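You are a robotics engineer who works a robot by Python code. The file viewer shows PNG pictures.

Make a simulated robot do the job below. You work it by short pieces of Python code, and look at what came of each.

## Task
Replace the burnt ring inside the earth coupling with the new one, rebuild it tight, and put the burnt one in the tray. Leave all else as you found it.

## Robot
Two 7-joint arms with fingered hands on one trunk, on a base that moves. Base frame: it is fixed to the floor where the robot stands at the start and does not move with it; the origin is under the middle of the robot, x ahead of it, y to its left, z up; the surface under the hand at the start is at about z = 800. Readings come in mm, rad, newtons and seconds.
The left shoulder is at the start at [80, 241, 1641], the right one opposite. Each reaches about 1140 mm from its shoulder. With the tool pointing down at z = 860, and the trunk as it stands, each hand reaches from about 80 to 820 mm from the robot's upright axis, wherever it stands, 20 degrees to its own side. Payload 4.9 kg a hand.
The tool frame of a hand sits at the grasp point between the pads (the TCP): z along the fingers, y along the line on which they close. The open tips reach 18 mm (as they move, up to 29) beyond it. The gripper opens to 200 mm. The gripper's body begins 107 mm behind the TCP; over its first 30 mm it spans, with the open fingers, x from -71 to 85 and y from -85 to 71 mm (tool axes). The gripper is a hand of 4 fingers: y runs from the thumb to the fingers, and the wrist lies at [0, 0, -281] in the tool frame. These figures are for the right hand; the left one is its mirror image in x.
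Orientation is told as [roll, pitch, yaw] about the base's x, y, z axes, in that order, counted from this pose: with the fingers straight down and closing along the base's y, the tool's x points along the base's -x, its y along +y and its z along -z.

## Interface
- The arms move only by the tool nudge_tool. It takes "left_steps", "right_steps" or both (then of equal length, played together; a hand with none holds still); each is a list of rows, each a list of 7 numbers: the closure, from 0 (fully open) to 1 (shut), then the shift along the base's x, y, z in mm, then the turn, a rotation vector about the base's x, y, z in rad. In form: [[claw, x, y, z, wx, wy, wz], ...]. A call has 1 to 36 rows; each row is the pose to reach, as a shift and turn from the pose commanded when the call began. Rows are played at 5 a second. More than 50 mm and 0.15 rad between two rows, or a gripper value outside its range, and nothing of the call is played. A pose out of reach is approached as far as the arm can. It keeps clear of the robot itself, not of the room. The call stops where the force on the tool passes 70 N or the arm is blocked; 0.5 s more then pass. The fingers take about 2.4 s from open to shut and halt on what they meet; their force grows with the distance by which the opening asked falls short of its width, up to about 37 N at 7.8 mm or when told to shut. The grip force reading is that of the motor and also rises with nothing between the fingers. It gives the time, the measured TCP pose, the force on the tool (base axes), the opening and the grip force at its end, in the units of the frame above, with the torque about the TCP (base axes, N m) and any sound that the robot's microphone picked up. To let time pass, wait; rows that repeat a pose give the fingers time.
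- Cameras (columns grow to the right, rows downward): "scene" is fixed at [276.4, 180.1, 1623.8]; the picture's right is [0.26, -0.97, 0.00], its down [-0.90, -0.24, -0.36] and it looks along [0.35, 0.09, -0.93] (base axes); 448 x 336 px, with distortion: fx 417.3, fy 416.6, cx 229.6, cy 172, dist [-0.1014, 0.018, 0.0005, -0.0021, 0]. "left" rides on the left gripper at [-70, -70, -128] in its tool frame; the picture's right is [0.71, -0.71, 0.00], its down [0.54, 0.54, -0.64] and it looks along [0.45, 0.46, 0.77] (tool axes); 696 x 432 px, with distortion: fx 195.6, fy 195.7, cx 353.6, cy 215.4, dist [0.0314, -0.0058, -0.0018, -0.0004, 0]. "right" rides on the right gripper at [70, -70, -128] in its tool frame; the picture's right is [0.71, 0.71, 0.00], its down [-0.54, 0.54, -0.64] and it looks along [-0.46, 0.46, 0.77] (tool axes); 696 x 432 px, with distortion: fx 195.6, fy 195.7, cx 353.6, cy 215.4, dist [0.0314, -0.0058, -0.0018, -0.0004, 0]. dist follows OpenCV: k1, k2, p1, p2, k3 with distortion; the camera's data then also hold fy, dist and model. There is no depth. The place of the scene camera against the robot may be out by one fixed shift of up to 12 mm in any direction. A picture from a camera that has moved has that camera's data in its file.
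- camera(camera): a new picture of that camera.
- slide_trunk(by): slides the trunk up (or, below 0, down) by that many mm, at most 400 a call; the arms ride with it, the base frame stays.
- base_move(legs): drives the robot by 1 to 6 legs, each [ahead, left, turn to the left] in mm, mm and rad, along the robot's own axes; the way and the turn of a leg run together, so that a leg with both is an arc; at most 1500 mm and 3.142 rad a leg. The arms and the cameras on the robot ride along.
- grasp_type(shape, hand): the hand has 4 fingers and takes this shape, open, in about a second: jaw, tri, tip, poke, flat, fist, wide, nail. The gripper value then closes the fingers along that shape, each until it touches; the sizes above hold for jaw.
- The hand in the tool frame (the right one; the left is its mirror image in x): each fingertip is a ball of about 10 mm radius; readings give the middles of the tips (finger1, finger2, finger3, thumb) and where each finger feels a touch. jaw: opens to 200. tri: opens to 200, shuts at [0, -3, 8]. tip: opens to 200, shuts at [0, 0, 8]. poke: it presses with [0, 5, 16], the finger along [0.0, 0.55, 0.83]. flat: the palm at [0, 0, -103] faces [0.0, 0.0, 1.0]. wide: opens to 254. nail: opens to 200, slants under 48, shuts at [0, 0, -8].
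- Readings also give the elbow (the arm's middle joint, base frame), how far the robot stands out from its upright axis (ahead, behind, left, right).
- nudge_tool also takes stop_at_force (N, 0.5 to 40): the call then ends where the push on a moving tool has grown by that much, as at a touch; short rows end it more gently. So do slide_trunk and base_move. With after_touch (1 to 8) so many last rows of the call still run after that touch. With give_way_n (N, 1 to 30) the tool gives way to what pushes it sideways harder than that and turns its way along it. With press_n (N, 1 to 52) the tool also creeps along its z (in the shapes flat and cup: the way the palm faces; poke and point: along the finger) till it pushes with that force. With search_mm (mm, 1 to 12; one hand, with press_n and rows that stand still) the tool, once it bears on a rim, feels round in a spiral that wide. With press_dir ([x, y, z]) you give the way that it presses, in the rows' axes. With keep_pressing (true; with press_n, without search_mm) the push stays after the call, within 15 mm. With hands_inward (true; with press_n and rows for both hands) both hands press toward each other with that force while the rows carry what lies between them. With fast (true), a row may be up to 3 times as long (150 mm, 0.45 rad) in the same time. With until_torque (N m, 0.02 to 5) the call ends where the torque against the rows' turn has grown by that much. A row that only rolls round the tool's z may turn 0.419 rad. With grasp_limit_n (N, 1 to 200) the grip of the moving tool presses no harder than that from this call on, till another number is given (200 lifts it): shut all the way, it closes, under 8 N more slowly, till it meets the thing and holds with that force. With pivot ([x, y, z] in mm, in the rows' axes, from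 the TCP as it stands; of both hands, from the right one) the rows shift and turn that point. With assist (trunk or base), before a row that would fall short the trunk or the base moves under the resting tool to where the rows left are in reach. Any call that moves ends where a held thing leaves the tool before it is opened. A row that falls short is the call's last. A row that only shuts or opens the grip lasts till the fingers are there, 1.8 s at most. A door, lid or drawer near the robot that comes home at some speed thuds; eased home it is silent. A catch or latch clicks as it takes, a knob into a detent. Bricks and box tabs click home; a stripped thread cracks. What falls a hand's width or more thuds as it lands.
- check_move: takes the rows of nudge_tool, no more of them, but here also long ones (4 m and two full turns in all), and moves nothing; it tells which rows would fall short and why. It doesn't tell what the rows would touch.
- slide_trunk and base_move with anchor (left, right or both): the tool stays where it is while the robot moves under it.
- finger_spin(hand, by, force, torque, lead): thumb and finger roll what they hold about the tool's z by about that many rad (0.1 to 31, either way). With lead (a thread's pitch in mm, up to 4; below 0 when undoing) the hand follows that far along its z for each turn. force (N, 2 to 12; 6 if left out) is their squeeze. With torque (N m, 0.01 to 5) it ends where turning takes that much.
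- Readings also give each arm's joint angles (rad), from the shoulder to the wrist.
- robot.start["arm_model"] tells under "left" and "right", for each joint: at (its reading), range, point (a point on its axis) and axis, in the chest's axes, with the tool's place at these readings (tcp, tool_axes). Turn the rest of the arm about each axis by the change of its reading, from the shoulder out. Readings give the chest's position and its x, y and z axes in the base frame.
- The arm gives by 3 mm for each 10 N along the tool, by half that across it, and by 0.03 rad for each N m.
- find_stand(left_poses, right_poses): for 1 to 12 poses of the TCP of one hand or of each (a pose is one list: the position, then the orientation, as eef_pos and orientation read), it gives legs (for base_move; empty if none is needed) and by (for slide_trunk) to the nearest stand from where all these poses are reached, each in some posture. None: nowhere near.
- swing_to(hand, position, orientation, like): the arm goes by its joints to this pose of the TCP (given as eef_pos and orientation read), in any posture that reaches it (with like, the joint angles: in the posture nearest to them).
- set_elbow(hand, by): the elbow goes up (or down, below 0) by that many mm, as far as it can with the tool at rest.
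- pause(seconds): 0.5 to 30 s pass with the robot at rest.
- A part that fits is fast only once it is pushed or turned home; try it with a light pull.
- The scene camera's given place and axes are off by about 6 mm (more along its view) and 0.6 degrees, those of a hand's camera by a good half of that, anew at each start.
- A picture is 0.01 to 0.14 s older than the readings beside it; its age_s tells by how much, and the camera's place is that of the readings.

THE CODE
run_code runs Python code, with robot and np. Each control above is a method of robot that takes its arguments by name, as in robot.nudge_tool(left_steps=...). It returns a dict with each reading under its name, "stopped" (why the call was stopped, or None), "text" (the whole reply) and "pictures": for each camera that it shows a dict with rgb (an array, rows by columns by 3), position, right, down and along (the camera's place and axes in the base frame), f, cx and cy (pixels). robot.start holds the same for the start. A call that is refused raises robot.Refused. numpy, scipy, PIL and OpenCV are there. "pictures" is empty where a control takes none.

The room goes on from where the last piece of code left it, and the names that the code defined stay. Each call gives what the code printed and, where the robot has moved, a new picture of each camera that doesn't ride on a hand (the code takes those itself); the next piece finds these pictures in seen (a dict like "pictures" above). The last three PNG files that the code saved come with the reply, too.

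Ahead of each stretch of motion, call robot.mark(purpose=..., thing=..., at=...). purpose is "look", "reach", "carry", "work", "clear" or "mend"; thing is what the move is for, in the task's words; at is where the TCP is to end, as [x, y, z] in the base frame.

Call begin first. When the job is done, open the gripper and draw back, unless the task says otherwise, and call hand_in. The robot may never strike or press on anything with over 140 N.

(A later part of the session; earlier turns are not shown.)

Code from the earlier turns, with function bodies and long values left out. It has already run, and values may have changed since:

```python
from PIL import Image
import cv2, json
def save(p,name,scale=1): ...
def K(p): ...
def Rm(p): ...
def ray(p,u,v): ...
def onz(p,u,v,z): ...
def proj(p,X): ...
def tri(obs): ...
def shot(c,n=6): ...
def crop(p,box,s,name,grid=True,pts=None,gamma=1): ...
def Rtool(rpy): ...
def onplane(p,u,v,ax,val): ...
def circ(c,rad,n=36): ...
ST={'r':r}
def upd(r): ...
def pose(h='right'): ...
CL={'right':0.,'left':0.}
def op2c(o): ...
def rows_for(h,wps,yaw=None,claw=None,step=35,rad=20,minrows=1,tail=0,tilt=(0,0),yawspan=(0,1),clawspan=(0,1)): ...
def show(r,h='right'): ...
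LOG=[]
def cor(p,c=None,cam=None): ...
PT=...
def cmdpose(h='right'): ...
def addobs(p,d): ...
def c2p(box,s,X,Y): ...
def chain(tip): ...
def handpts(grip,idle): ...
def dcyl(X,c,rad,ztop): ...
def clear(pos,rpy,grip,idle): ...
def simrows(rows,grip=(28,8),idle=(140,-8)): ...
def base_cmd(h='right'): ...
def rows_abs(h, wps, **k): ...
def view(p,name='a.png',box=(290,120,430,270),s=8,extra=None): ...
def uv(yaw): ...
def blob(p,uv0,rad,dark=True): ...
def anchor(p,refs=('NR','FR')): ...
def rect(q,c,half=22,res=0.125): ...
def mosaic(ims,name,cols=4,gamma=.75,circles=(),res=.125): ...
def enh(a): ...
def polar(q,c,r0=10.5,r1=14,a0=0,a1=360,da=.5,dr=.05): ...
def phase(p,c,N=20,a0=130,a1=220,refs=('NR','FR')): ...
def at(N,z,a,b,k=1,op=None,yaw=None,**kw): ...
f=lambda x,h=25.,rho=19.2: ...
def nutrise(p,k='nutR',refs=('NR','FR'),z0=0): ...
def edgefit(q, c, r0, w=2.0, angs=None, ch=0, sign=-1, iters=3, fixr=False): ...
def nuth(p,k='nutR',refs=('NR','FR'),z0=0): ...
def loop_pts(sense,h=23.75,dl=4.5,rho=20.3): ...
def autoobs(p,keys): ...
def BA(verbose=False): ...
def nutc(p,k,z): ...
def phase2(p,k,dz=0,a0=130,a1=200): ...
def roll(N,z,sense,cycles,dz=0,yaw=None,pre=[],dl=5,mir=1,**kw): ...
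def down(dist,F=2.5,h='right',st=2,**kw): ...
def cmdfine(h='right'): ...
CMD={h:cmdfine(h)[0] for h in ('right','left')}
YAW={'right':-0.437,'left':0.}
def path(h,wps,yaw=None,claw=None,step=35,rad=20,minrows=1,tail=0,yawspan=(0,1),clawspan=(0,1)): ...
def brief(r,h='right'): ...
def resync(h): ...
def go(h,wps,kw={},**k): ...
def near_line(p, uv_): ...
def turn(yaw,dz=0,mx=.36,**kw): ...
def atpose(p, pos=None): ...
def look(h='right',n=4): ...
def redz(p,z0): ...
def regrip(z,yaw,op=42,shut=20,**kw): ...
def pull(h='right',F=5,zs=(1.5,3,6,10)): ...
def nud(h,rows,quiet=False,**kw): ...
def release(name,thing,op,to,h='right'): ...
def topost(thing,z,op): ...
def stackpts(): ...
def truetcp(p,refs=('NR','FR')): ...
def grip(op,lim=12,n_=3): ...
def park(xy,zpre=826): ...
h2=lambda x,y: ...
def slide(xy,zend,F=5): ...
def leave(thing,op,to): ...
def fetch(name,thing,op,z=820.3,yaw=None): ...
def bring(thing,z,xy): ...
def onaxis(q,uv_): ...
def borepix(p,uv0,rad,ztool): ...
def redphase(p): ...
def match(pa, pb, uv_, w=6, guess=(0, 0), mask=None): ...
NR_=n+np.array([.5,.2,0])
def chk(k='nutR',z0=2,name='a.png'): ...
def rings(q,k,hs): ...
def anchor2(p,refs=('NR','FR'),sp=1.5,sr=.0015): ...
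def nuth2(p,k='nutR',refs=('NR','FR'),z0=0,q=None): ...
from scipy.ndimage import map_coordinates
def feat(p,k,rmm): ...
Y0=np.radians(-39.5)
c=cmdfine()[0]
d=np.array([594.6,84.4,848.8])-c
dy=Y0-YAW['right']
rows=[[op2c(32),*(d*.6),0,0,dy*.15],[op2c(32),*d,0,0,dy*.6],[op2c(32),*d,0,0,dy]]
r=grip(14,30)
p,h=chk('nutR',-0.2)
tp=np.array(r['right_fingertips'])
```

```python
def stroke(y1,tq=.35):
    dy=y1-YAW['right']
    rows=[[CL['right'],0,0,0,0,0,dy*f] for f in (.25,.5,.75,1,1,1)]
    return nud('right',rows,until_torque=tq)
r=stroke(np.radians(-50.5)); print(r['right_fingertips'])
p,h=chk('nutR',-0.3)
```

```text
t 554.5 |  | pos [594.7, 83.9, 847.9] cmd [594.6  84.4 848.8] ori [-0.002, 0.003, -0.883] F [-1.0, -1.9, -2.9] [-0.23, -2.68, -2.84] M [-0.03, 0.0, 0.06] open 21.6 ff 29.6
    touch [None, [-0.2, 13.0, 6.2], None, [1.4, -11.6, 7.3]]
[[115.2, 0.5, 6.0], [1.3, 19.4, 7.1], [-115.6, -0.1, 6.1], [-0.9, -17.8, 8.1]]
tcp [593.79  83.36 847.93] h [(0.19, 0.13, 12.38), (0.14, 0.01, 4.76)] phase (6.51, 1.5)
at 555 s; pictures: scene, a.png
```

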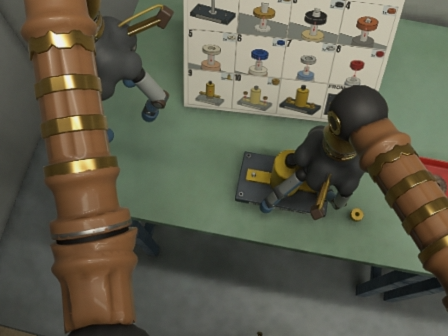

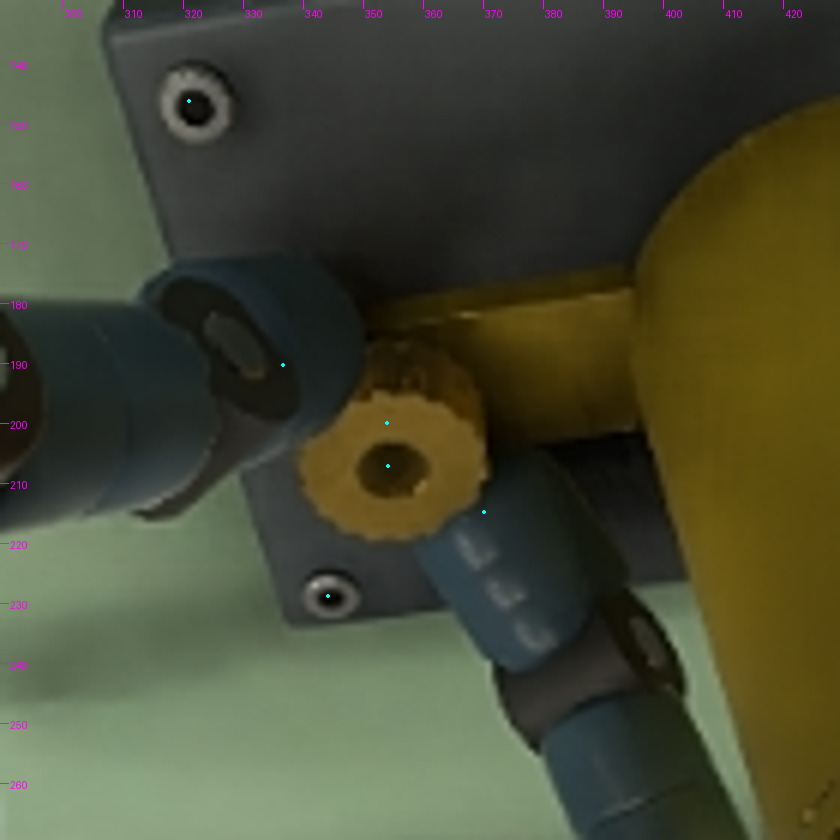

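```python
rr=robot.camera(camera='right'); print([k for k in rr])
for i,pp in enumerate(LOG):
    if pp.get('cam')=='right' and np.hypot(*(pp['tcp'][:2]-PT['nutR'][:2]))<15 and pp['tcp'][2]<870:
        try:
            a=nuth(pp,z0=0.5 if (i<12 or i>len(LOG)-8) else 2.5); b=nuth2(pp,z0=a[0][0]); print(i,pp['tcp'],round(np.degrees(pp['ori'][2])),a,b,phase2(pp,'nutR',a[0][0]))
        except Exception as e: print(i,e)
```

```text
['stopped', 'text', 'taken', 'pictures']
1 [595.9  84.6 850.4] -49 [(0.2, -0.03, 12.34), (0.08, 0.01, 4.69)] [(0.23, 0.02, 12.35), (0.11, 0.05, 4.69)] (6.62, 6.4)
3 [595.5  83.3 848.7] -53 [(0.36, 0.04, 12.42), (0.33, 0.03, 4.79)] [(0.69, 0.1, 12.43), (0.66, 0.09, 4.79)] (8.0, 2.8)
4 [595.4  83.  848.4] -53 [(0.22, -0.31, 12.34), (-0.1, -0.2, 4.65)] [(0.59, -0.14, 12.37), (0.27, -0.03, 4.66)] (10.06, 1.7)
5 [595.2  83.7 847.7] -41 [(-0.03, 0.01, 12.41), (-0.13, -0.08, 4.72)] [(0.16, 0.07, 12.42), (0.05, -0.02, 4.73)] (7.19, 11.1)
6 [599.3  86.5 847.7] -50 [(-0.07, 0.04, 12.45), (-0.04, 0.03, 4.74)] [(0.23, 0.09, 12.45), (0.27, 0.09, 4.74)] (7.53, 10.5)
7 [596.2  86.  847.4] -50 [(0.26, 0.15, 12.42), (0.03, 0.01, 4.74)] [(0.52, 0.19, 12.43), (0.29, 0.05, 4.74)] (8.73, 3.7)
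8 [596.2  88.2 849. ] -50 [(0.56, -0.16, 12.38), (0.52, -0.07, 4.77)] [(1.08, -0.01, 12.41), (1.04, 0.08, 4.78)] (7.26, 10.6)
9 [590.2  90.4 848.8] -50 [(0.18, -0.04, 12.4), (-0.11, -0.29, 4.67)] [(0.62, 0.07, 12.45), (0.32, -0.19, 4.68)] (7.58, 8.1)
10 [590.2  90.4 848.8] -50 [(0.17, -0.04, 12.4), (-0.12, -0.3, 4.67)] [(0.6, 0.07, 12.45), (0.31, -0.19, 4.68)] (7.59, 8.0)
11 [596.3  94.1 849.5] -50 [(0.65, 0.03, 12.45), (0.63, 0.08, 4.77)] [(1.0, 0.14, 12.49), (0.98, 0.19, 4.79)] (8.3, 9.2)
12 [595.9  91.5 849.7] -50 [(0.18, -0.09, 12.43), (0.2, -0.06, 4.71)] [(0.72, 0.04, 12.47), (0.73, 0.06, 4.73)] (8.88, 9.7)
13 [595.4  90.8 848.4] -50 [(0.29, -0.19, 12.41), (0.35, -0.17, 4.73)] [(0.51, -0.09, 12.41), (0.57, -0.07, 4.74)] (7.66, 9.5)
14 [597.4  87.3 848.1] -50 [(0.49, -0.15, 12.34), (0.56, -0.27, 4.76)] [(0.44, -0.04, 12.37), (0.5, -0.16, 4.76)] (9.21, 8.3)
15 [598.4  87.6 849.1] -50 [(0.8, -0.06, 12.35), (0.73, -0.06, 4.79)] [(0.83, -0.06, 12.35), (0.77, -0.06, 4.79)] (6.63, 11.1)
16 [600.5  85.6 847.3] -50 [(0.83, 0.19, 12.46), (0.58, 0.14, 4.75)] [(0.99, 0.21, 12.45), (0.74, 0.16, 4.75)] (6.76, 16.0)
17 [593.1  72.6 848.3] -50 [(0.51, -0.35, 12.35), (0.73, -0.13, 4.76)] [(0.8, -0.27, 12.37), (1.02, -0.05, 4.77)] (6.56, 16.7)
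18 [591.5  74.3 849.4] -50 [(0.41, -0.32, 12.45), (0.57, -0.28, 4.68)] [(0.57, -0.24, 12.45), (0.73, -0.2, 4.68)] (7.83, 16.2)
19 [592.1  75.8 849.3] -50 [(0.46, -0.23, 12.47), (0.55, -0.13, 4.78)] [(0.7, -0.14, 12.46), (0.81, -0.03, 4.78)] (6.61, 1.1)
20 [591.   77.6 849.4] -50 [(0.66, -0.2, 12.44), (0.93, -0.04, 4.82)] [(0.81, -0.06, 12.44), (1.07, 0.1, 4.82)] (7.32, 3.3)
21 [588.6  80.8 850.1] -50 [(0.2, -0.38, 12.37), (0.16, -0.28, 4.72)] [(0.73, -0.16, 12.43), (0.69, -0.07, 4.74)] (6.35, 13.6)
22 [586.4  83.7 848.5] -50 [(0.62, -0.12, 12.42), (0.44, -0.23, 4.68)] [(0.82, -0.07, 12.42), (0.64, -0.18, 4.68)] (7.21, 3.6)
23 [583.4  84.5 847.6] -50 [(0.6, -0.09, 12.46), (0.58, -0.07, 4.77)] [(0.78, 0.05, 12.5), (0.74, 0.05, 4.78)] (7.32, 15.5)
24 [589.   90.5 849.3] -50 [(1.28, -0.09, 12.46), (1.37, -0.19, 4.75)] [(1.5, 0.03, 12.51), (1.58, -0.08, 4.77)] (8.21, 11.4)
25 [589.2  90.1 850.9] -50 [(2.09, -0.22, 12.37), (2.21, -0.16, 4.71)] [(2.17, -0.23, 12.4), (2.28, -0.18, 4.72)] (6.83, 6.6)
26 [589.   91.3 848.9] -50 [(3.09, -0.17, 12.45), (2.9, -0.12, 4.66)] [(3.18, -0.07, 12.47), (2.98, -0.02, 4.66)] (7.54, 19.1)
27 [589.4  91.6 849.1] -50 [(3.47, -0.03, 12.4), (3.43, -0.18, 4.71)] [(3.88, 0.12, 12.44), (3.85, -0.04, 4.72)] (8.2, 12.6)
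28 [589.8  90.5 849.9] -50 [(3.62, -0.04, 12.44), (3.39, -0.18, 4.69)] [(3.81, -0.02, 12.46), (3.59, -0.17, 4.7)] (7.09, 2.0)
29 [594.9  85.  869.9] -50 [(1.3, -1.51, 10.07), (3.04, -0.52, 3.17)] [(1.16, -0.53, 10.7), (-2.01, 0.19, 4.08)] (4.9, 7.2)
142 [592.6  86.2 862.3] -42 [(2.38, 0.02, 12.98), (1.54, 1.27, 4.87)] [(2.92, 0.23, 13.02), (2.11, 1.49, 4.89)] (0.67, 9.3)
143 [594.   85.8 850.9] -42 [(3.75, -0.08, 12.37), (3.6, -0.11, 4.78)] [(4.0, -0.05, 12.38), (3.84, -0.08, 4.78)] (7.76, 1.6)
144 [594.7  84.8 849.6] -51 [(4.28, -0.01, 12.41), (4.47, -0.04, 4.87)] [(4.46, 0.12, 12.45), (4.65, 0.09, 4.89)] (5.68, 16.5)
145 [592.7  84.6 850.5] -51 [(3.61, -0.02, 12.38), (3.62, -0.15, 4.8)] [(4.08, 0.07, 12.42), (4.08, -0.07, 4.81)] (6.32, 14.3)
146 [592.7  84.4 850.2] -50 [(4.04, 0.04, 12.41), (4.23, 0.06, 4.84)] [(4.38, 0.13, 12.44), (4.56, 0.14, 4.85)] (7.01, 15.1)
147 [591.4  89.9 847.5] -50 [(3.44, 0.14, 12.46), (3.35, -0.04, 4.63)] [(3.54, 0.24, 12.52), (3.44, 0.03, 4.65)] (7.04, 13.4)
148 [591.4  89.9 847.5] -50 [(3.43, 0.16, 12.46), (3.34, -0.04, 4.63)] [(3.54, 0.25, 12.51), (3.43, 0.03, 4.65)] (7.09, 13.4)
149 [591.4  91.8 850.5] -50 [(2.69, -0.09, 12.45), (2.83, 0.0, 4.79)] [(2.85, 0.01, 12.47), (2.99, 0.09, 4.8)] (6.83, 11.3)
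150 [591.4  92.  850.6] -50 [(2.04, 0.11, 12.48), (1.98, -0.06, 4.77)] [(2.15, 0.19, 12.5), (2.09, 0.02, 4.78)] (4.99, 15.5)
151 [590.6  91.7 850.2] -50 [(0.79, -0.06, 12.49), (0.9, -0.01, 4.78)] [(1.04, -0.03, 12.54), (1.16, 0.01, 4.8)] (5.89, 19.0)
152 [591.1  91.4 849.7] -50 [(0.22, 0.15, 12.45), (0.07, 0.01, 4.71)] [(0.66, 0.25, 12.5), (0.51, 0.09, 4.73)] (5.56, 3.7)
153 [589.8  89.7 850.7] -50 [(-0.46, 0.08, 12.4), (-0.42, -0.12, 4.68)] [(-0.01, 0.09, 12.43), (0.03, -0.11, 4.69)] (6.62, 10.8)
154 [590.   90.8 850.3] -50 [(-0.42, -0.07, 12.26), (-0.78, -0.28, 4.67)] [(0.08, 0.02, 12.3), (-0.28, -0.19, 4.68)] (5.81, 9.8)
155 [594.4  84.2 847.8] -40 [(-0.43, -0.13, 12.36), (-0.45, -0.19, 4.77)] [(-0.03, 0.01, 12.38), (-0.05, -0.05, 4.77)] (4.73, 10.2)
156 [594.7  83.9 847.9] -51 [(0.19, 0.13, 12.38), (0.14, 0.01, 4.75)] [(0.27, 0.22, 12.41), (0.21, 0.09, 4.77)] (6.51, 1.5)
at 555 s; pictures: none, as the robot has not moved
```

```python
Ms=[]
for i in range(6):
    r=upd(robot.pause(seconds=0.5)); Ms.append(r['right_moment'])
print(np.array(Ms),np.mean(Ms,0)); print(r['text'][-900:])
```

```text
[[-0.05 -0.01  0.09]
 [-0.05  0.07  0.1 ]
 [ 0.    0.02  0.09]
 [-0.02  0.    0.05]
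 [-0.02  0.01  0.1 ]
 [-0.04  0.    0.08]] [-0.03  0.01  0.09]
50.8, 0.0, 7.9], [0.2, -50.6, 7.6]]
left_joint angles: [0.26, 0.187, 0.173, 1.792, -0.033, -1.976, 1.127]
left_elbow: [195.4, 280.2, 1207.0]
right_eef_pos: [594.5, 84.2, 847.9]
right_orientation: [-0.002, 0.003, -0.883]
right_contact_force: [-0.9, -1.8, -2.7]
right_mean force: [-1.24, -1.78, -2.91]
right_moment: [-0.04, 0.0, 0.08]
right_opening: 21.6
right_finger_force: 29.8
right_shape: tip
right_fingertips: [[115.2, 0.5, 6.0], [0.3, 19.7, 7.0], [-115.6, -0.1, 6.1], [-0.9, -17.8, 8.1]]
right_touch: [-, [-1.3, 13.3, 7.2], -, [0.9, -12.3, 6.5]]
right_joint angles: [-0.374, 0.393, -0.312, 1.021, 0.12, -1.396, -0.047]
right_elbow: [267.5, -150.8, 1239.2]
trunk travel left (down, up): [-658.0, 182.0]
robot x, y, heading: [-2.3, -1.8, 0.003]
stands out: [683.0, 300.0, 546.0, 340.0]
chest position: [6.5, 2.8, 1641.1]
chest axes: [[1.0, 0.0, -0.0039], [0.0, 1.0, -0.0014], [0.0039, 0.0014, 1.0]]
at 558 s; pictures: scene
```

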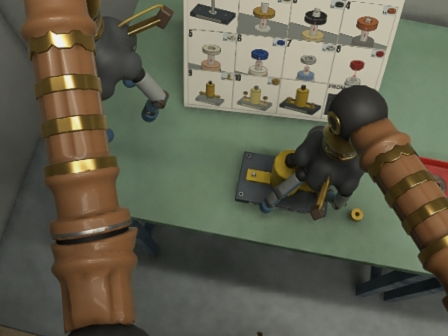

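```python
def regrip(y0=np.radians(-39),unw=.03,lim=32,d=(0,0,0)):
    dy=y0-YAW['right']; c=CL['right']; o=op2c(31); d=np.array(d,float)
    rows=[[c,0,0,0,0,0,unw],[o,0,0,0,0,0,unw],[o,*(d/2),0,0,(unw+dy)/2],[o,*d,0,0,dy],[op2c(14),*d,0,0,dy],[op2c(14),*d,0,0,dy]]
    return nud('right',rows,grasp_limit_n=lim)
r=regrip(); p,h=chk('nutR',-0.3,'a.png')
r=stroke(np.radians(-51.5)); p,h=chk('nutR',-0.3,'b.png')
```

```text
t 560.6 |  | pos [594.6, 85.3, 849.1] cmd [594.6  84.4 848.8] ori [0.002, 0.0, -0.691] F [-0.3, 0.0, 0.1] [-0.25, -0.18, 0.17] M [-0.04, -0.01, -0.07] open 21.3 ff 32.1
    touch [None, [0.6, 12.7, 7.3], None, [0.5, -11.8, 7.2]]
tcp [594.38  85.79 848.33] h [(-0.3, -0.16, 12.46), (-0.31, -0.16, 4.64)] phase (6.18, 19.1)
t 561.9 |  | pos [595.8, 83.5, 848.2] cmd [594.6  84.4 848.8] ori [0.001, 0.001, -0.9] F [1.0, -3.2, 0.8] [0.64, -3.0, 0.11] M [-0.03, 0.02, 0.1] open 21.2 ff 31.9
    touch [None, [2.9, 11.3, 6.9], None, [1.1, -12.2, 5.7]]
tcp [596.75  84.2  849.12] h [(-0.15, 0.03, 12.4), (-0.34, -0.08, 4.8)] phase (6.66, 18.9)
at 562 s; pictures: scene, a.png, b.png
```

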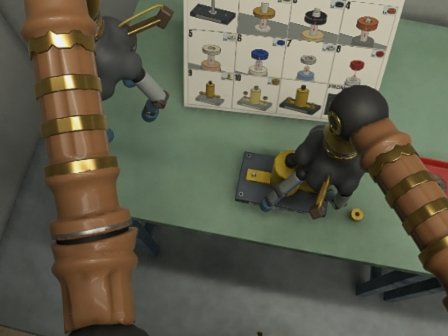

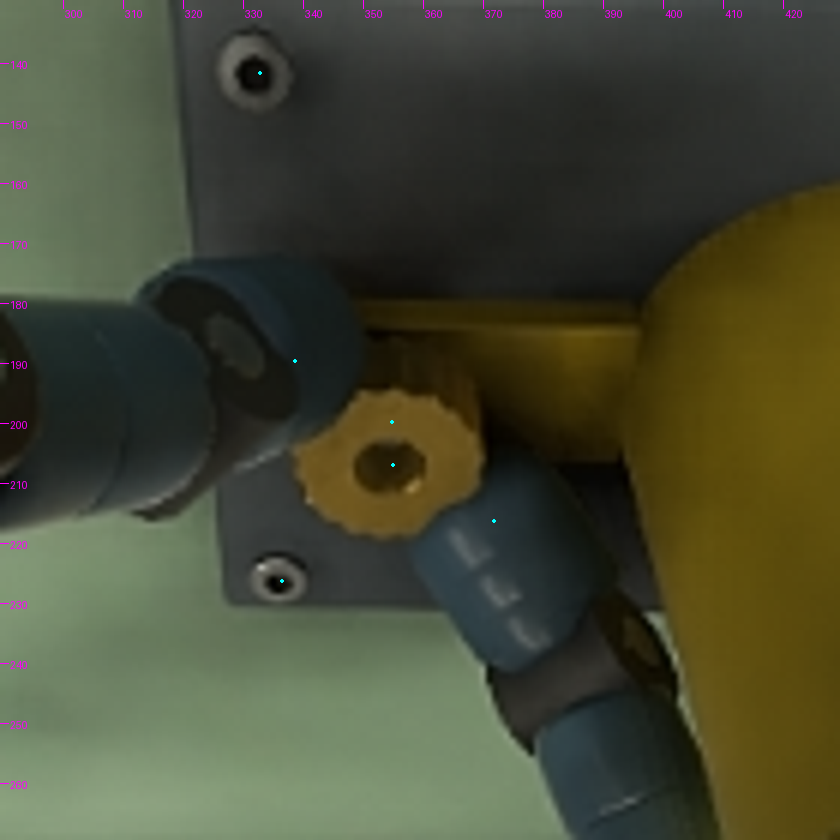

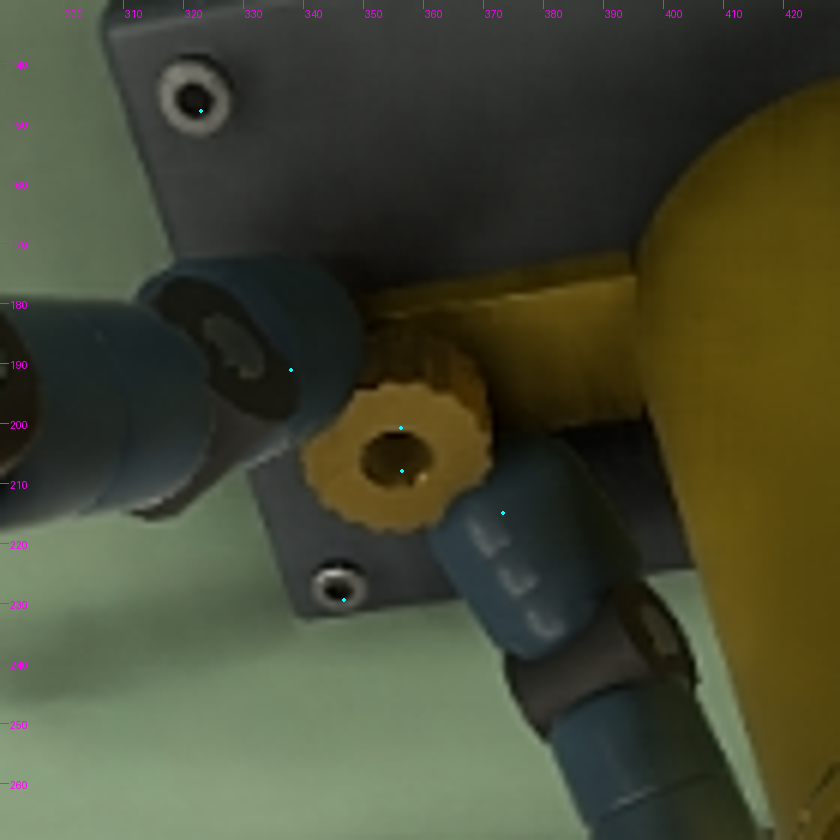

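```python
r=ST['r']; print(r['right_fingertips'],r['right_touch'])
u_,v_=uv(YAW['right']); tp=np.array(r['right_fingertips'])
for y in (-44,-46,-48,-50,-51.5):
    u_,v_=uv(np.radians(y))
    print(y,[clear(np.array([594.4,84.45,848.5])+a*v_,[0,0,np.radians(y)],(tp[1,1],tp[1,2]),(tp[0,0],tp[0,2]))[:2].round(1) for a in (-2,0,2,4)])
```

```text
[[114.7, 0.2, 7.4], [3.4, 18.6, 7.3], [-116.9, 0.2, 6.4], [0.1, -19.6, 7.1]] [None, [2.9, 11.3, 6.9], None, [1.1, -12.2, 5.7]]
-44 [array([9.3, 9.4]), array([10.3,  7.4]), array([11.3,  5.4]), array([12.4,  3.4])]
-46 [array([ 7.2, 10.9]), array([8.1, 8.9]), array([9.1, 6.9]), array([10.1,  4.9])]
-48 [array([ 5. , 12.4]), array([ 6. , 10.4]), array([6.9, 8.4]), array([8. , 6.4])]
-50 [array([ 3. , 13.8]), array([ 3.8, 11.8]), array([4.8, 9.8]), array([5.8, 7.8])]
-51.5 [array([ 1.4, 14.7]), array([ 2.3, 12.7]), array([ 3.2, 10.7]), array([4.2, 8.7])]
at 562 s; pictures: none, as the robot has not moved
```

```python
u_,v_=uv(YAW['right'])
rows=[[CL['right'],*(v_*a),0,0,0] for a in (1.5,3,4.5,4.5,4.5)]
r=nud('right',rows,stop_at_force=16); print(r['right_fingertips'], 'F along v',np.dot(r['right_contact_force'],v_))
p,h=chk('nutR',-0.3,'b.png')
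```

```text
t 563.2 |  | pos [592.8, 86.3, 849.4] cmd [591.8   87.92 848.8 ] ori [0.0, -0.001, -0.898] F [3.6, -5.2, 0.6] [3.24, -5.71, 0.56] M [-0.04, -0.03, 0.15] open 21.2 ff 31.8
    touch [None, [-0.5, 11.8, 7.0], None, [0.1, -12.2, 6.7]]
[[114.7, 0.2, 7.4], [-0.9, 19.3, 7.1], [-114.8, 0.2, 6.1], [0.1, -19.6, 7.1]] F along v -6.310615107527983
tcp [593.01  86.53 850.09] h [(-0.04, -0.04, 12.29), (-0.47, -0.23, 4.67)] phase (5.56, 11.4)
at 563 s; pictures: scene, b.png
```

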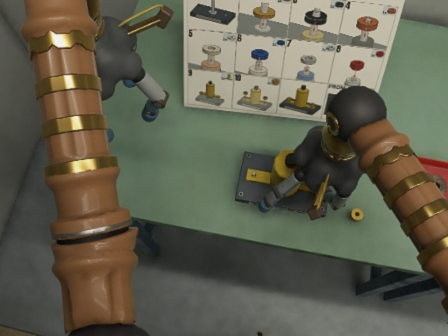

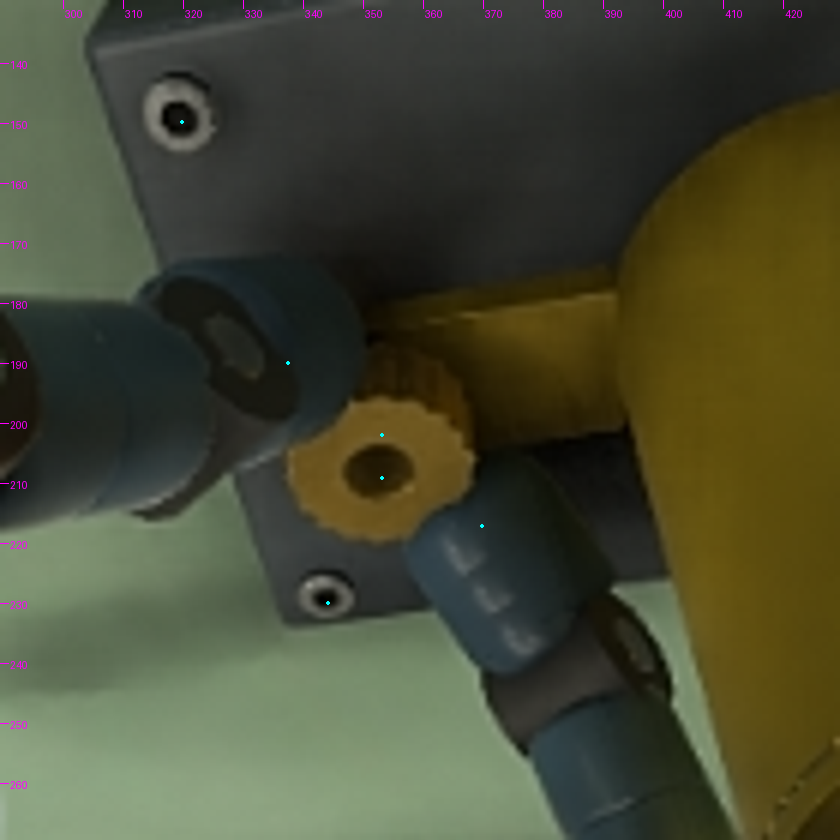

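```python
def regrip2(N,mir=1,y0=np.radians(-39),a0=-2.5,lim=34,z=848.6):
    c=cmdfine()[0]; CMD['right']=c; y=YAW['right']; u0,v0=uv(y0); u1,v1=uv(y)
    back=np.array([N[0],N[1],c[2]])+mir*0.5*v1-c; d=np.array([N[0],N[1],z])+mir*a0*v0-c; dy=y0-y; o=op2c(31); g=CL['right']
    rows=[[g,*(back*.6),0,0,.02],[o,*(back*.6),0,0,.02],[o,*((back+d)/2),0,0,(.02+dy)/2],[o,*d,0,0,dy],[op2c(14),*d,0,0,dy],[op2c(14),*d,0,0,dy]]
    return nud('right',rows,grasp_limit_n=lim)
def stroke2(N,mir=1,y1=np.radians(-50.5),a1=6.5,tq=.3):
    c=CMD['right']; u1,v1=uv(y1); d=np.array([N[0],N[1],c[2]])+mir*a1*v1-c; dy=y1-YAW['right']
    rows=[[CL['right'],*(d*f),0,0,dy*f] for f in (.2,.4,.6,.8,1,1,1)]
    cl_=simrows(rows,(19,7),(115,6)); print(cl_.round(1)); assert cl_.min()>2
    r=nud('right',rows,until_torque=tq); print(r['right_fingertips'],'F along v',round(np.dot(r['right_contact_force'],v1),1)); return r
NRc=np.array([594.6,84.4])
r=regrip2(NRc); p,h=chk('nutR',-0.3,'a.png')
r=stroke2(NRc); p,h=chk('nutR',-0.3,'b.png')
```

```text
t 566.3 |  | pos [597.9, 83.0, 848.0] cmd [596.54  82.83 848.6 ] ori [-0.001, 0.003, -0.684] F [3.1, -3.2, -1.1] [1.95, -2.33, 0.05] M [-0.01, -0.04, 0.08] open 22.4 ff 34.4
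    touch [None, [0.9, 12.2, 7.0], None, [3.3, -11.5, 6.9]]
tcp [598.38  83.48 847.81] h [(-0.18, 0.06, 12.56), (-0.03, 0.03, 4.75)] phase (3.79, 13.4)
[7.3 7.3 7.1 6.9 5.9 5.9 5.9]
t 567.8 |  | pos [593.4, 85.6, 848.1] cmd [590.47  89.42 848.6 ] ori [0.002, 0.0, -0.882] F [6.4, -7.7, 0.7] [6.4, -8.72, -0.09] M [-0.02, -0.02, 0.1] open 22.4 ff 34.3
    touch [None, [-2.5, 11.7, 6.9], None, [-1.2, -12.7, 6.5]]
[[115.4, 0.2, 6.4], [-3.5, 19.0, 6.6], [-115.3, -0.3, 6.0], [-0.2, -17.9, 7.3]] F along v -10.0
tcp [593.49  85.67 848.17] h [(-0.52, -0.37, 12.23), (-0.48, -0.17, 4.83)] phase (7.4, 6.1)
at 568 s; pictures: scene, a.png, b.png
```

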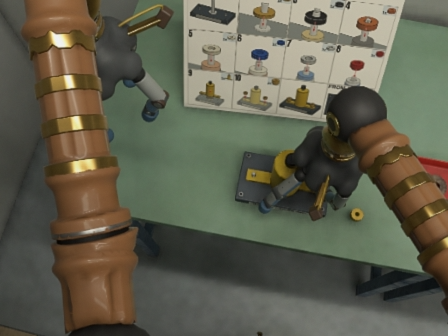

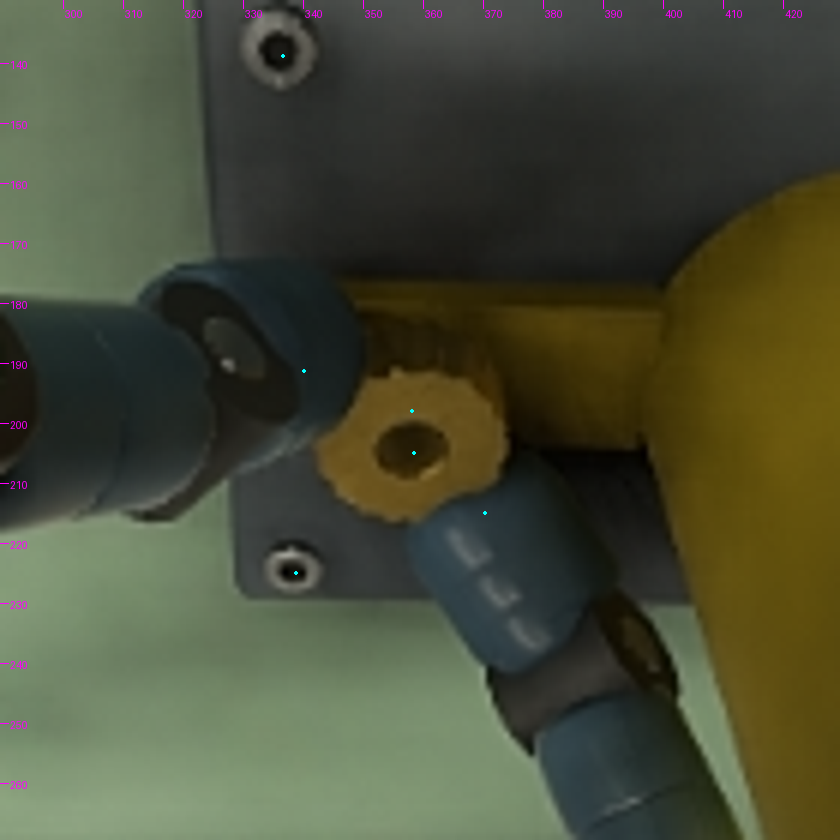

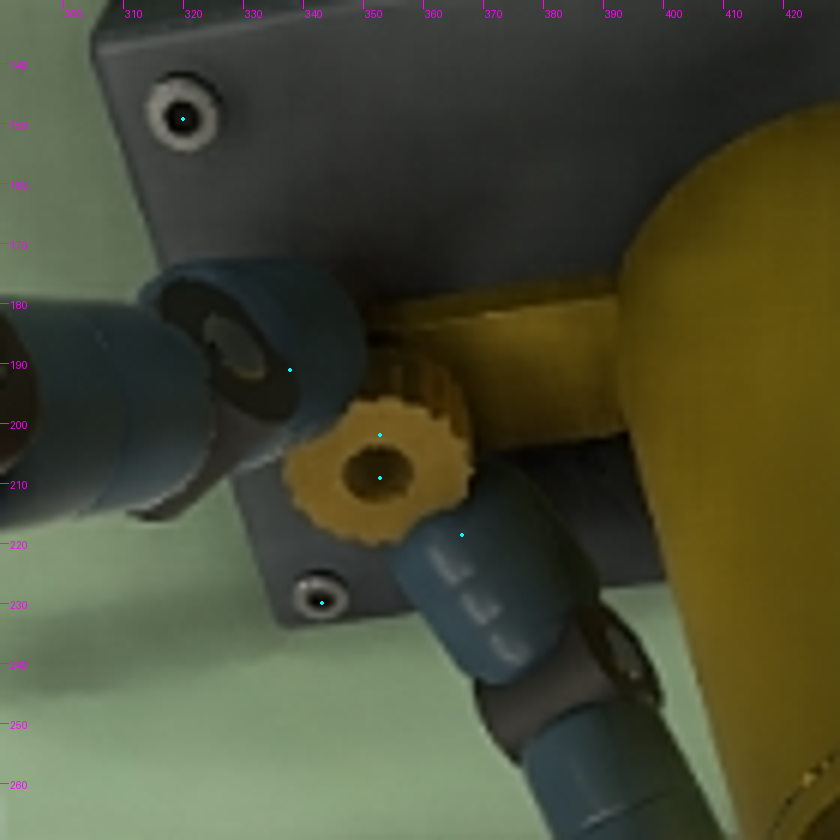

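```python
Ms=[]
for i in range(6):
    r=upd(robot.pause(seconds=0.5)); Ms.append(r['right_moment']); 
print(np.mean(Ms,0).round(3),r['right_mean force'],[k for k in r if k not in robot.start])
def boreh(p,k='nutR',z0=-.3,refs=('NR','FR')):
    q=anchor(p,refs); c,rr,e=edgefit(q,PT[k]+[0,0,z0],4.6,1.8,None,0,1)
    g=q['rgb'][...,0].astype(np.float32); A=np.radians(np.arange(0,360,3.)); Rr=np.arange(2.8,6.5,.05); AA,RR=np.meshgrid(A,Rr)
    X=np.c_[c[0]+(RR*np.cos(AA)).ravel(),c[1]+(RR*np.sin(AA)).ravel(),np.full(AA.size,c[2])]
    m=proj(q,X).reshape(*AA.shape,2); Pm=map_coordinates(g,[m[...,1],m[...,0]],order=3)
    top=np.median(Pm[-10:]); lo=np.median(Pm[:10]); e=(np.clip((top-Pm)/(top-lo),0,1)).sum(0)*.05+2.8
    return {kk:(round(abs(z),3),round((-np.degrees(np.angle(z))/kk)%(360/kk),1)) for kk in (4,5,6,7,8,10,12) for z in [2*(e*np.exp(-1j*kk*A)).mean()]}
for i in range(152,len(LOG)): print(i,phase2(LOG[i],'nutR',-.3),boreh(LOG[i]))
ims=[]
for i in (-6,-5,-4,-3,-2,-1):
    pp=LOG[i]; q=anchor(pp); c,rr,e=edgefit(q,PT['nutR']+[0,0,-.3],4.6,1.8,None,0,1)
    gx,gy=np.meshgrid(np.linspace(15,-15,360),np.linspace(15,-15,360)); m=proj(q,np.c_[c[0]+gy.ravel(),c[1]+gx.ravel(),np.full(gx.size,c[2])]).reshape(360,360,2).astype(np.float32)
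    ims.append((255*(cv2.remap(pp['rgb'],m[...,0],m[...,1],cv2.INTER_CUBIC)/160.).clip(0,1)**.8).astype(np.uint8))
Image.fromarray(np.vstack([np.hstack(ims[:3]),np.hstack(ims[3:])])).save('a.png')
```

```text
[-0.07 -0.03  0.02] [7.63, -9.38, -0.33] ['left_mean force', 'right_mean force', 'right_touch']
152 (5.51, 3.7) {4: (np.float64(0.124), np.float64(85.5)), 5: (np.float64(0.1), np.float64(4.8)), 6: (np.float64(0.051), np.float64(49.0)), 7: (np.float64(0.046), np.float64(28.6)), 8: (np.float64(0.024), np.float64(1.1)), 10: (np.float64(0.026), np.float64(21.1)), 12: (np.float64(0.02), np.float64(29.2))}
153 (6.65, 10.8) {4: (np.float64(0.046), np.float64(86.4)), 5: (np.float64(0.066), np.float64(6.4)), 6: (np.float64(0.03), np.float64(53.2)), 7: (np.float64(0.068), np.float64(11.2)), 8: (np.float64(0.015), np.float64(29.7)), 10: (np.float64(0.04), np.float64(4.8)), 12: (np.float64(0.01), np.float64(7.3))}
154 (5.79, 9.8) {4: (np.float64(0.04), np.float64(71.0)), 5: (np.float64(0.032), np.float64(70.5)), 6: (np.float64(0.061), np.float64(22.4)), 7: (np.float64(0.007), np.float64(26.6)), 8: (np.float64(0.025), np.float64(0.7)), 10: (np.float64(0.014), np.float64(4.4)), 12: (np.float64(0.032), np.float64(9.4))}
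155 (4.74, 10.2) {4: (np.float64(0.163), np.float64(1.9)), 5: (np.float64(0.016), np.float64(67.3)), 6: (np.float64(0.022), np.float64(34.5)), 7: (np.float64(0.013), np.float64(46.6)), 8: (np.float64(0.05), np.float64(42.0)), 10: (np.float64(0.014), np.float64(14.7)), 12: (np.float64(0.014), np.float64(14.8))}
156 (6.42, 1.5) {4: (np.float64(0.052), np.float64(12.6)), 5: (np.float64(0.088), np.float64(23.9)), 6: (np.float64(0.104), np.float64(23.7)), 7: (np.float64(0.043), np.float64(29.3)), 8: (np.float64(0.077), np.float64(27.0)), 10: (np.float64(0.01), np.float64(17.6)), 12: (np.float64(0.018), np.float64(29.7))}
157 (6.18, 19.1) {4: (np.float64(0.02), np.float64(7.6)), 5: (np.float64(0.058), np.float64(17.9)), 6: (np.float64(0.126), np.float64(31.1)), 7: (np.float64(0.036), np.float64(32.4)), 8: (np.float64(0.071), np.float64(27.9)), 10: (np.float64(0.011), np.float64(8.3)), 12: (np.float64(0.032), np.float64(27.6))}
158 (6.68, 18.9) {4: (np.float64(0.045), np.float64(10.6)), 5: (np.float64(0.118), np.float64(16.4)), 6: (np.float64(0.091), np.float64(20.9)), 7: (np.float64(0.112), np.float64(23.6)), 8: (np.float64(0.104), np.float64(20.2)), 10: (np.float64(0.068), np.float64(19.1)), 12: (np.float64(0.023), np.float64(20.8))}
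159 (5.61, 11.4) {4: (np.float64(0.108), np.float64(75.9)), 5: (np.float64(0.008), np.float64(12.3)), 6: (np.float64(0.028), np.float64(19.2)), 7: (np.float64(0.029), np.float64(26.9)), 8: (np.float64(0.031), np.float64(35.0)), 10: (np.float64(0.028), np.float64(0.8)), 12: (np.float64(0.029), np.float64(2.3))}
160 (3.76, 13.4) {4: (np.float64(0.089), np.float64(5.1)), 5: (np.float64(0.087), np.float64(10.2)), 6: (np.float64(0.077), np.float64(9.8)), 7: (np.float64(0.012), np.float64(2.9)), 8: (np.float64(0.064), np.float64(0.7)), 10: (np.float64(0.031), np.float64(22.4)), 12: (np.float64(0.011), np.float64(15.7))}
161 (7.41, 6.1) {4: (np.float64(0.086), np.float64(52.9)), 5: (np.float64(0.086), np.float64(38.6)), 6: (np.float64(0.034), np.float64(36.3)), 7: (np.float64(0.056), np.float64(38.4)), 8: (np.float64(0.035), np.float64(2.5)), 10: (np.float64(0.046), np.float64(9.3)), 12: (np.float64(0.041), np.float64(15.1))}
at 571 s; pictures: scene, a.png
```

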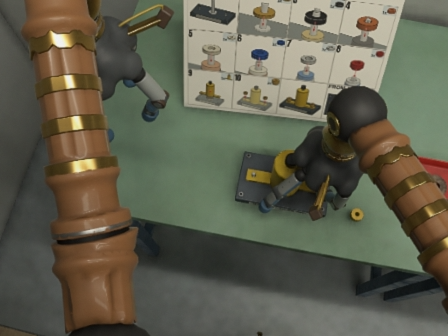

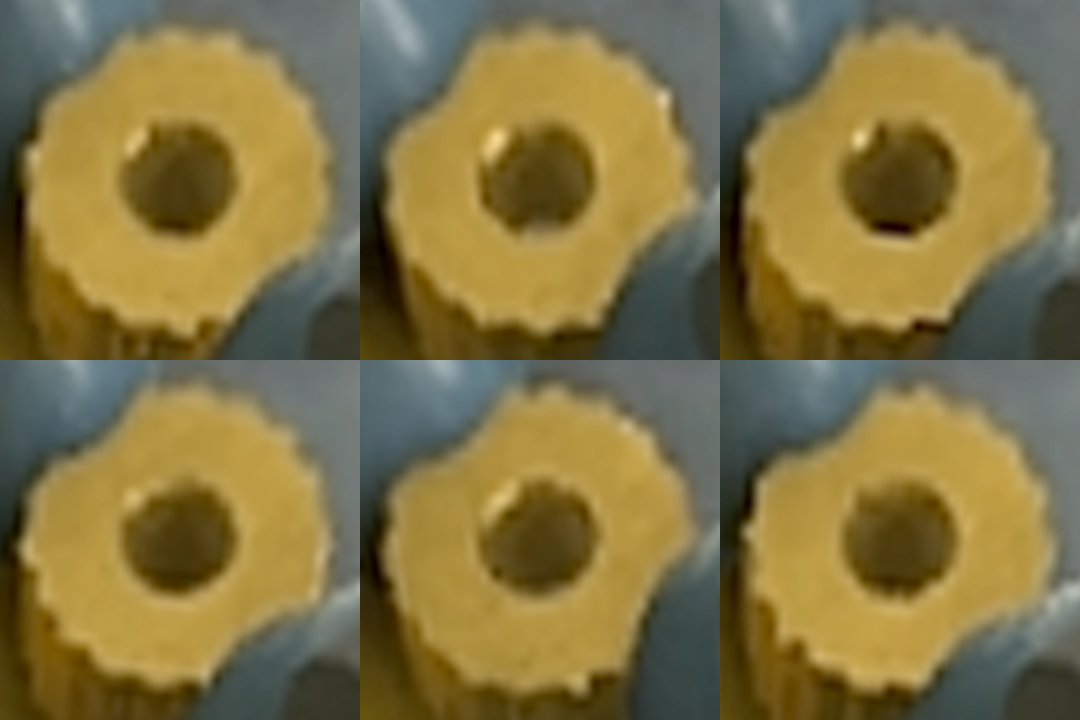

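```python
def toptex(pp,k='nutR',refs=('NR','FR'),z0=-.3,S=120):
    q=anchor(pp,refs); c,rr,e=edgefit(q,PT[k]+[0,0,z0],4.6,1.8,None,0,1)
    gx,gy=np.meshgrid(np.linspace(12,-12,S),np.linspace(12,-12,S)); m=proj(q,np.c_[c[0]+gy.ravel(),c[1]+gx.ravel(),np.full(gx.size,c[2])]).reshape(S,S,2)
    img=pp['rgb'].astype(float); g=map_coordinates(img[...,0]+img[...,1],[m[...,1],m[...,0]],order=1); b=map_coordinates(img[...,0]-img[...,2],[m[...,1],m[...,0]],order=1)
    R_=np.hypot(gx,gy); mask=(R_>6.1)&(R_<10.4)&(b>.8*np.median(b[(R_>6)&(R_<10)])); mask=cv2.erode(mask.astype(np.uint8),np.ones((3,3)))>0
    w=mask.astype(float); lp=cv2.GaussianBlur(g*w,(0,0),9)/(cv2.GaussianBlur(w,(0,0),9)+1e-6)
    return (g-lp)/lp*w,w
def texrot(A,B,rng=np.arange(-180,180,1.)):
    a,wa=A; b,wb=B; S=a.shape[0]; out=[]
    for t in rng:
        M=cv2.getRotationMatrix2D(((S-1)/2,(S-1)/2),t,1); ar=cv2.warpAffine(a,M,(S,S)); w=cv2.warpAffine(wa,M,(S,S))*wb
        out.append((ar*b*w).sum()/np.sqrt((ar*ar*w).sum()*(b*b*w).sum()+1e-12))
    out=np.array(out); i=np.argsort(-out); best=[]
    for j in i:
        if all(abs(rng[j]-x[0])>8 for x in best): best.append((float(rng[j]),round(float(out[j]),2)))
        if len(best)==3: break
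    return best
pn=look('right',30)
TX={i:toptex(LOG[i]) for i in range(149,len(LOG))}
for i in range(149,len(LOG)-1): print(i,'->',i+1,texrot(TX[i],TX[i+1]))
print('159->162',texrot(TX[159],TX[162]),'156->159',texrot(TX[156],TX[159]),'158->162',texrot(TX[158],TX[162]),'156->162',texrot(TX[156],TX[162]))
ims=[cv2.resize(np.clip(128+TX[i][0]*4000,0,255).astype(np.uint8),(300,300)) for i in (152,153,154,156,158,159,161,162)]
Image.fromarray(np.vstack([np.hstack(ims[:4]),np.hstack(ims[4:])])).save('a.png'); print(phase2(pn,'nutR',-.3))
```

```text
149 -> 150 [(1.0, 0.59), (10.0, 0.42), (-8.0, 0.41)]
150 -> 151 [(-1.0, 0.75), (-10.0, 0.42), (8.0, 0.41)]
151 -> 152 [(0.0, 0.68), (9.0, 0.44), (-9.0, 0.37)]
152 -> 153 [(1.0, 0.65), (-8.0, 0.35), (10.0, 0.3)]
153 -> 154 [(-4.0, 0.41), (-13.0, 0.33), (5.0, 0.31)]
154 -> 155 [(11.0, 0.38), (2.0, 0.27), (20.0, 0.26)]
155 -> 156 [(-10.0, 0.77), (-19.0, 0.48), (-1.0, 0.47)]
156 -> 157 [(12.0, 0.52), (171.0, 0.41), (21.0, 0.33)]
157 -> 158 [(-7.0, 0.58), (-16.0, 0.36), (2.0, 0.35)]
158 -> 159 [(-7.0, 0.47), (2.0, 0.34), (165.0, 0.33)]
159 -> 160 [(5.0, 0.34), (-19.0, 0.26), (-4.0, 0.22)]
160 -> 161 [(-4.0, 0.46), (-13.0, 0.35), (5.0, 0.24)]
161 -> 162 [(-1.0, 0.81), (8.0, 0.49), (-10.0, 0.4)]
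159->162 [(1.0, 0.7), (-8.0, 0.46), (10.0, 0.39)] 156->159 [(3.0, 0.47), (-6.0, 0.33), (12.0, 0.33)] 158->162 [(-5.0, 0.49), (172.0, 0.37), (-14.0, 0.36)] 156->162 [(5.0, 0.46), (-4.0, 0.36), (14.0, 0.3)]
(7.53, 8.1)
at 571 s; pictures: a.png
```

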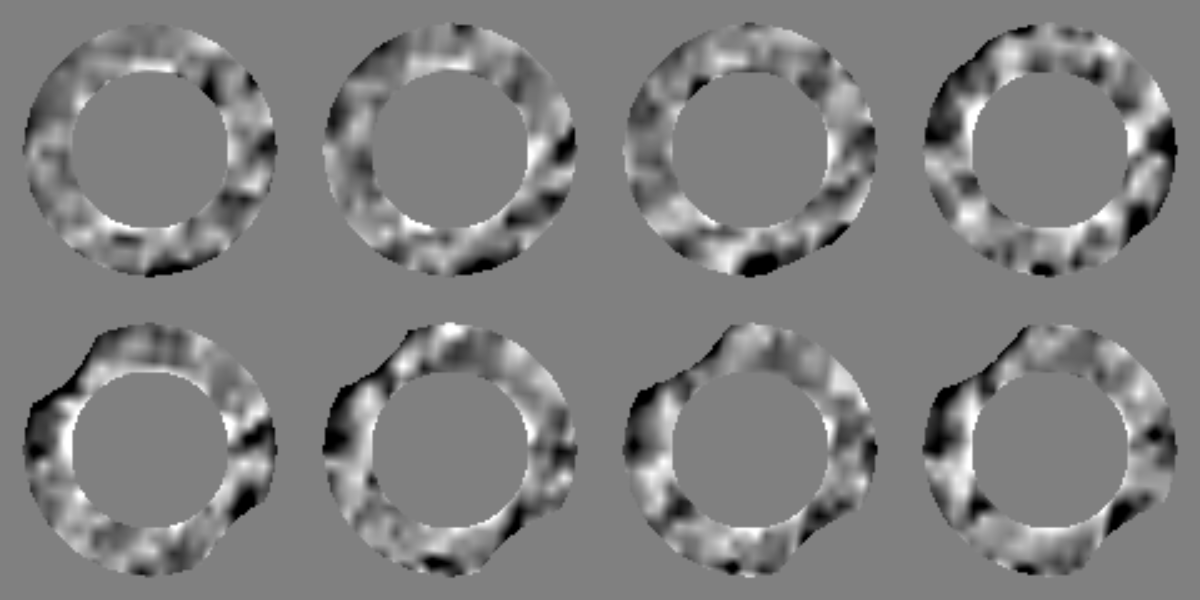

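```python
for i in range(155,163):
    pp=LOG[i]; q=anchor(pp); c,rr,e=edgefit(q,PT['nutR']+[0,0,-.3],4.6,1.8,None,0,1)
    print(i,proj(q,c)[0].round(2),[feat(pp,s,3.6)[0].round(2) for s in ('NR','FR')],pp['tips'][[1,3]].tolist(),phase2(pp,'nutR',-.3),phase2(pp,'nutR',-.3,150,215),phase2(pp,'nutR',-.3,-45,15))
a=LOG[161]['rgb'].astype(float); b=LOG[162]['rgb'].astype(float)
bx=(320,175,400,250)
ims=[cv2.resize((255*(x[bx[1]:bx[3],bx[0]:bx[2]]/200).clip(0,1)**.7).astype(np.uint8),None,fx=7,fy=7,interpolation=cv2.INTER_CUBIC) for x in (a,b)]
d=cv2.resize(np.clip(128+4*(b-a)[bx[1]:bx[3],bx[0]:bx[2]],0,255).astype(np.uint8),None,fx=7,fy=7,interpolation=cv2.INTER_CUBIC)
Image.fromarray(np.hstack(ims+[d])).save('a.png'); print(ST['r']['right_fingertips'],ST['r']['right_touch'],ST['r']['right_eef_pos'])
```

```text
155 [354.57 208.36] [array([331.86, 143.12]), array([336.48, 228.06])] [[0.8, 19.5, 6.9], [-0.9, -17.8, 8.1]] (4.74, 10.2) (5.94, 10.2) (4.44, 10.7)
156 [354.83 207.99] [array([322.11, 147.55]), array([344.7 , 229.32])] [[1.3, 19.4, 7.1], [-0.9, -17.8, 8.1]] (6.42, 1.5) (7.19, 1.3) (4.71, 1.8)
157 [354.19 207.41] [array([332.06, 142.18]), array([335.94, 227.03])] [[0.3, 19.7, 7.0], [0.1, -19.6, 7.1]] (6.18, 19.1) (7.4, 0.4) (4.89, 1.2)
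158 [355.49 206.2 ] [array([321.95, 146.37]), array([345.96, 228.1 ])] [[3.4, 18.6, 7.3], [0.1, -19.6, 7.1]] (6.68, 18.9) (7.05, 18.2) (4.2, 0.2)
159 [352.54 208.11] [array([319.5 , 149.37]), array([343.92, 229.33])] [[-0.9, 19.3, 7.1], [0.1, -19.6, 7.1]] (5.61, 11.4) (4.18, 11.3) (3.24, 13.5)
160 [357.97 204.54] [array([336.01, 138.17]), array([338.31, 224.88])] [[0.2, 17.7, 7.3], [-0.2, -17.9, 7.3]] (3.76, 13.4) (6.31, 14.3) (4.45, 13.9)
161 [352.51 208.62] [array([320.01, 149.26]), array([343.02, 229.9 ])] [[-3.5, 19.0, 6.6], [-0.2, -17.9, 7.3]] (7.41, 6.1) (7.83, 6.9) (4.7, 9.1)
162 [353.01 208.  ] [array([320.31, 148.65]), array([343.59, 229.2 ])] [[-1.6, 19.0, 7.3], [-0.2, -17.9, 7.3]] (7.53, 8.1) (6.45, 7.8) (4.38, 10.1)
[[115.4, 0.2, 6.4], [-1.6, 19.0, 7.3], [-115.3, -0.3, 6.0], [-0.2, -17.9, 7.3]] [None, [-0.8, 12.9, 6.5], None, [0.1, -11.6, 7.3]] [593.8, 85.2, 848.1]
at 571 s; pictures: a.png
```

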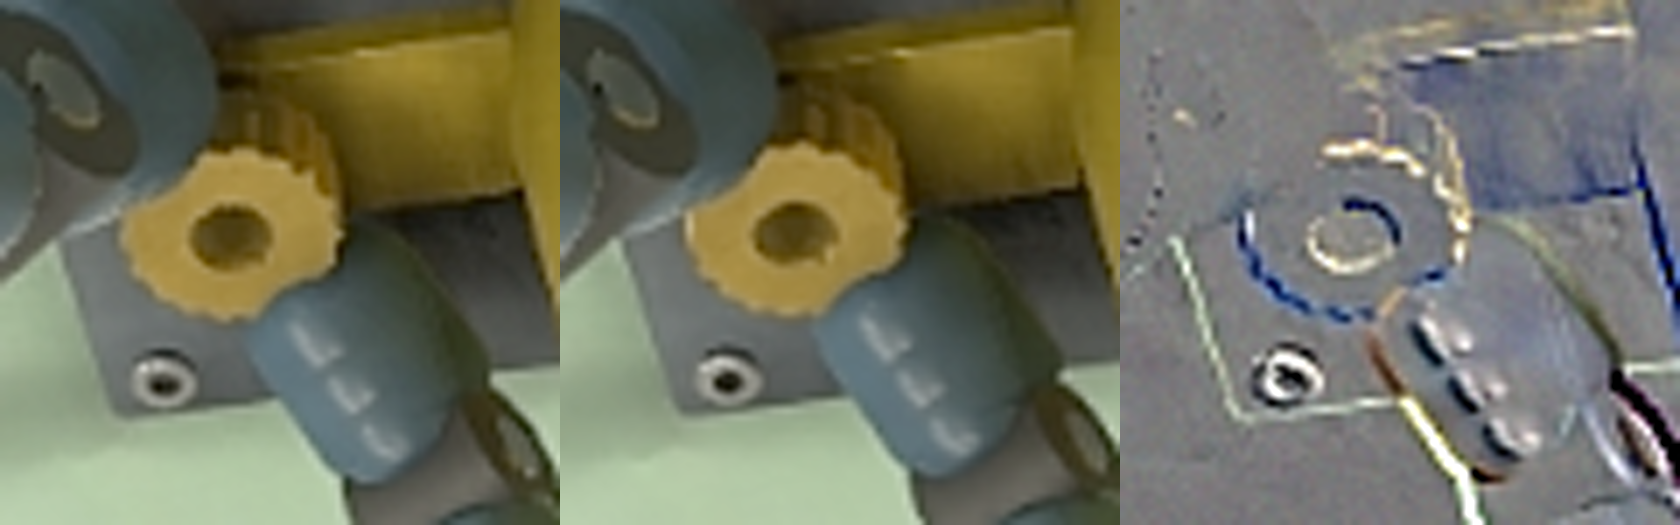

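```python
def stroke3(y1=np.radians(-50.5),hold=12,tq=.32):
    dy=y1-YAW['right']
    rows=[[CL['right'],0,0,0,0,0,dy*f] for f in [.25,.5,.75,1]+[1]*hold]
    r=nud('right',rows,until_torque=tq); print(r['right_fingertips']); return r
r=regrip2(NRc,a0=0.3,y0=np.radians(-38.5),lim=36); p,h=chk('nutR',-0.3,'a.png')
r=stroke3(); p,h=chk('nutR',-0.3,'b.png')
```

```text
t 574.2 |  | pos [594.2, 84.0, 849.1] cmd [594.37  84.59 848.6 ] ori [0.001, 0.006, -0.683] F [-2.7, 0.3, -1.0] [-1.61, 0.43, -0.19] M [0.07, -0.01, -0.13] open 23.6 ff 36.5
    touch [None, [-0.4, 14.8, 6.6], None, [-2.7, -12.5, 7.5]]
tcp [594.72  84.83 848.38] h [(-0.15, -0.04, 12.44), (-0.25, -0.04, 4.76)] phase (4.17, 10.4)
t 577.9 |  | pos [593.2, 84.7, 849.0] cmd [594.37  84.59 848.6 ] ori [0.0, 0.001, -0.883] F [0.8, -2.3, -0.1] [1.01, -3.06, 0.12] M [-0.03, -0.03, 0.04] open 23.6 ff 36.0
    touch [None, [0.3, 13.7, 6.4], None, [0.2, -12.1, 6.7]]
[[116.0, 0.2, 7.3], [2.0, 19.5, 6.6], [-124.0, 0.2, 3.6], [-0.2, -17.9, 7.3]]
tcp [592.28  84.89 848.43] h [(-0.07, -0.33, 12.27), (-0.15, -0.24, 4.73)] phase (6.63, 8.5)
at 578 s; pictures: scene, a.png, b.png
```

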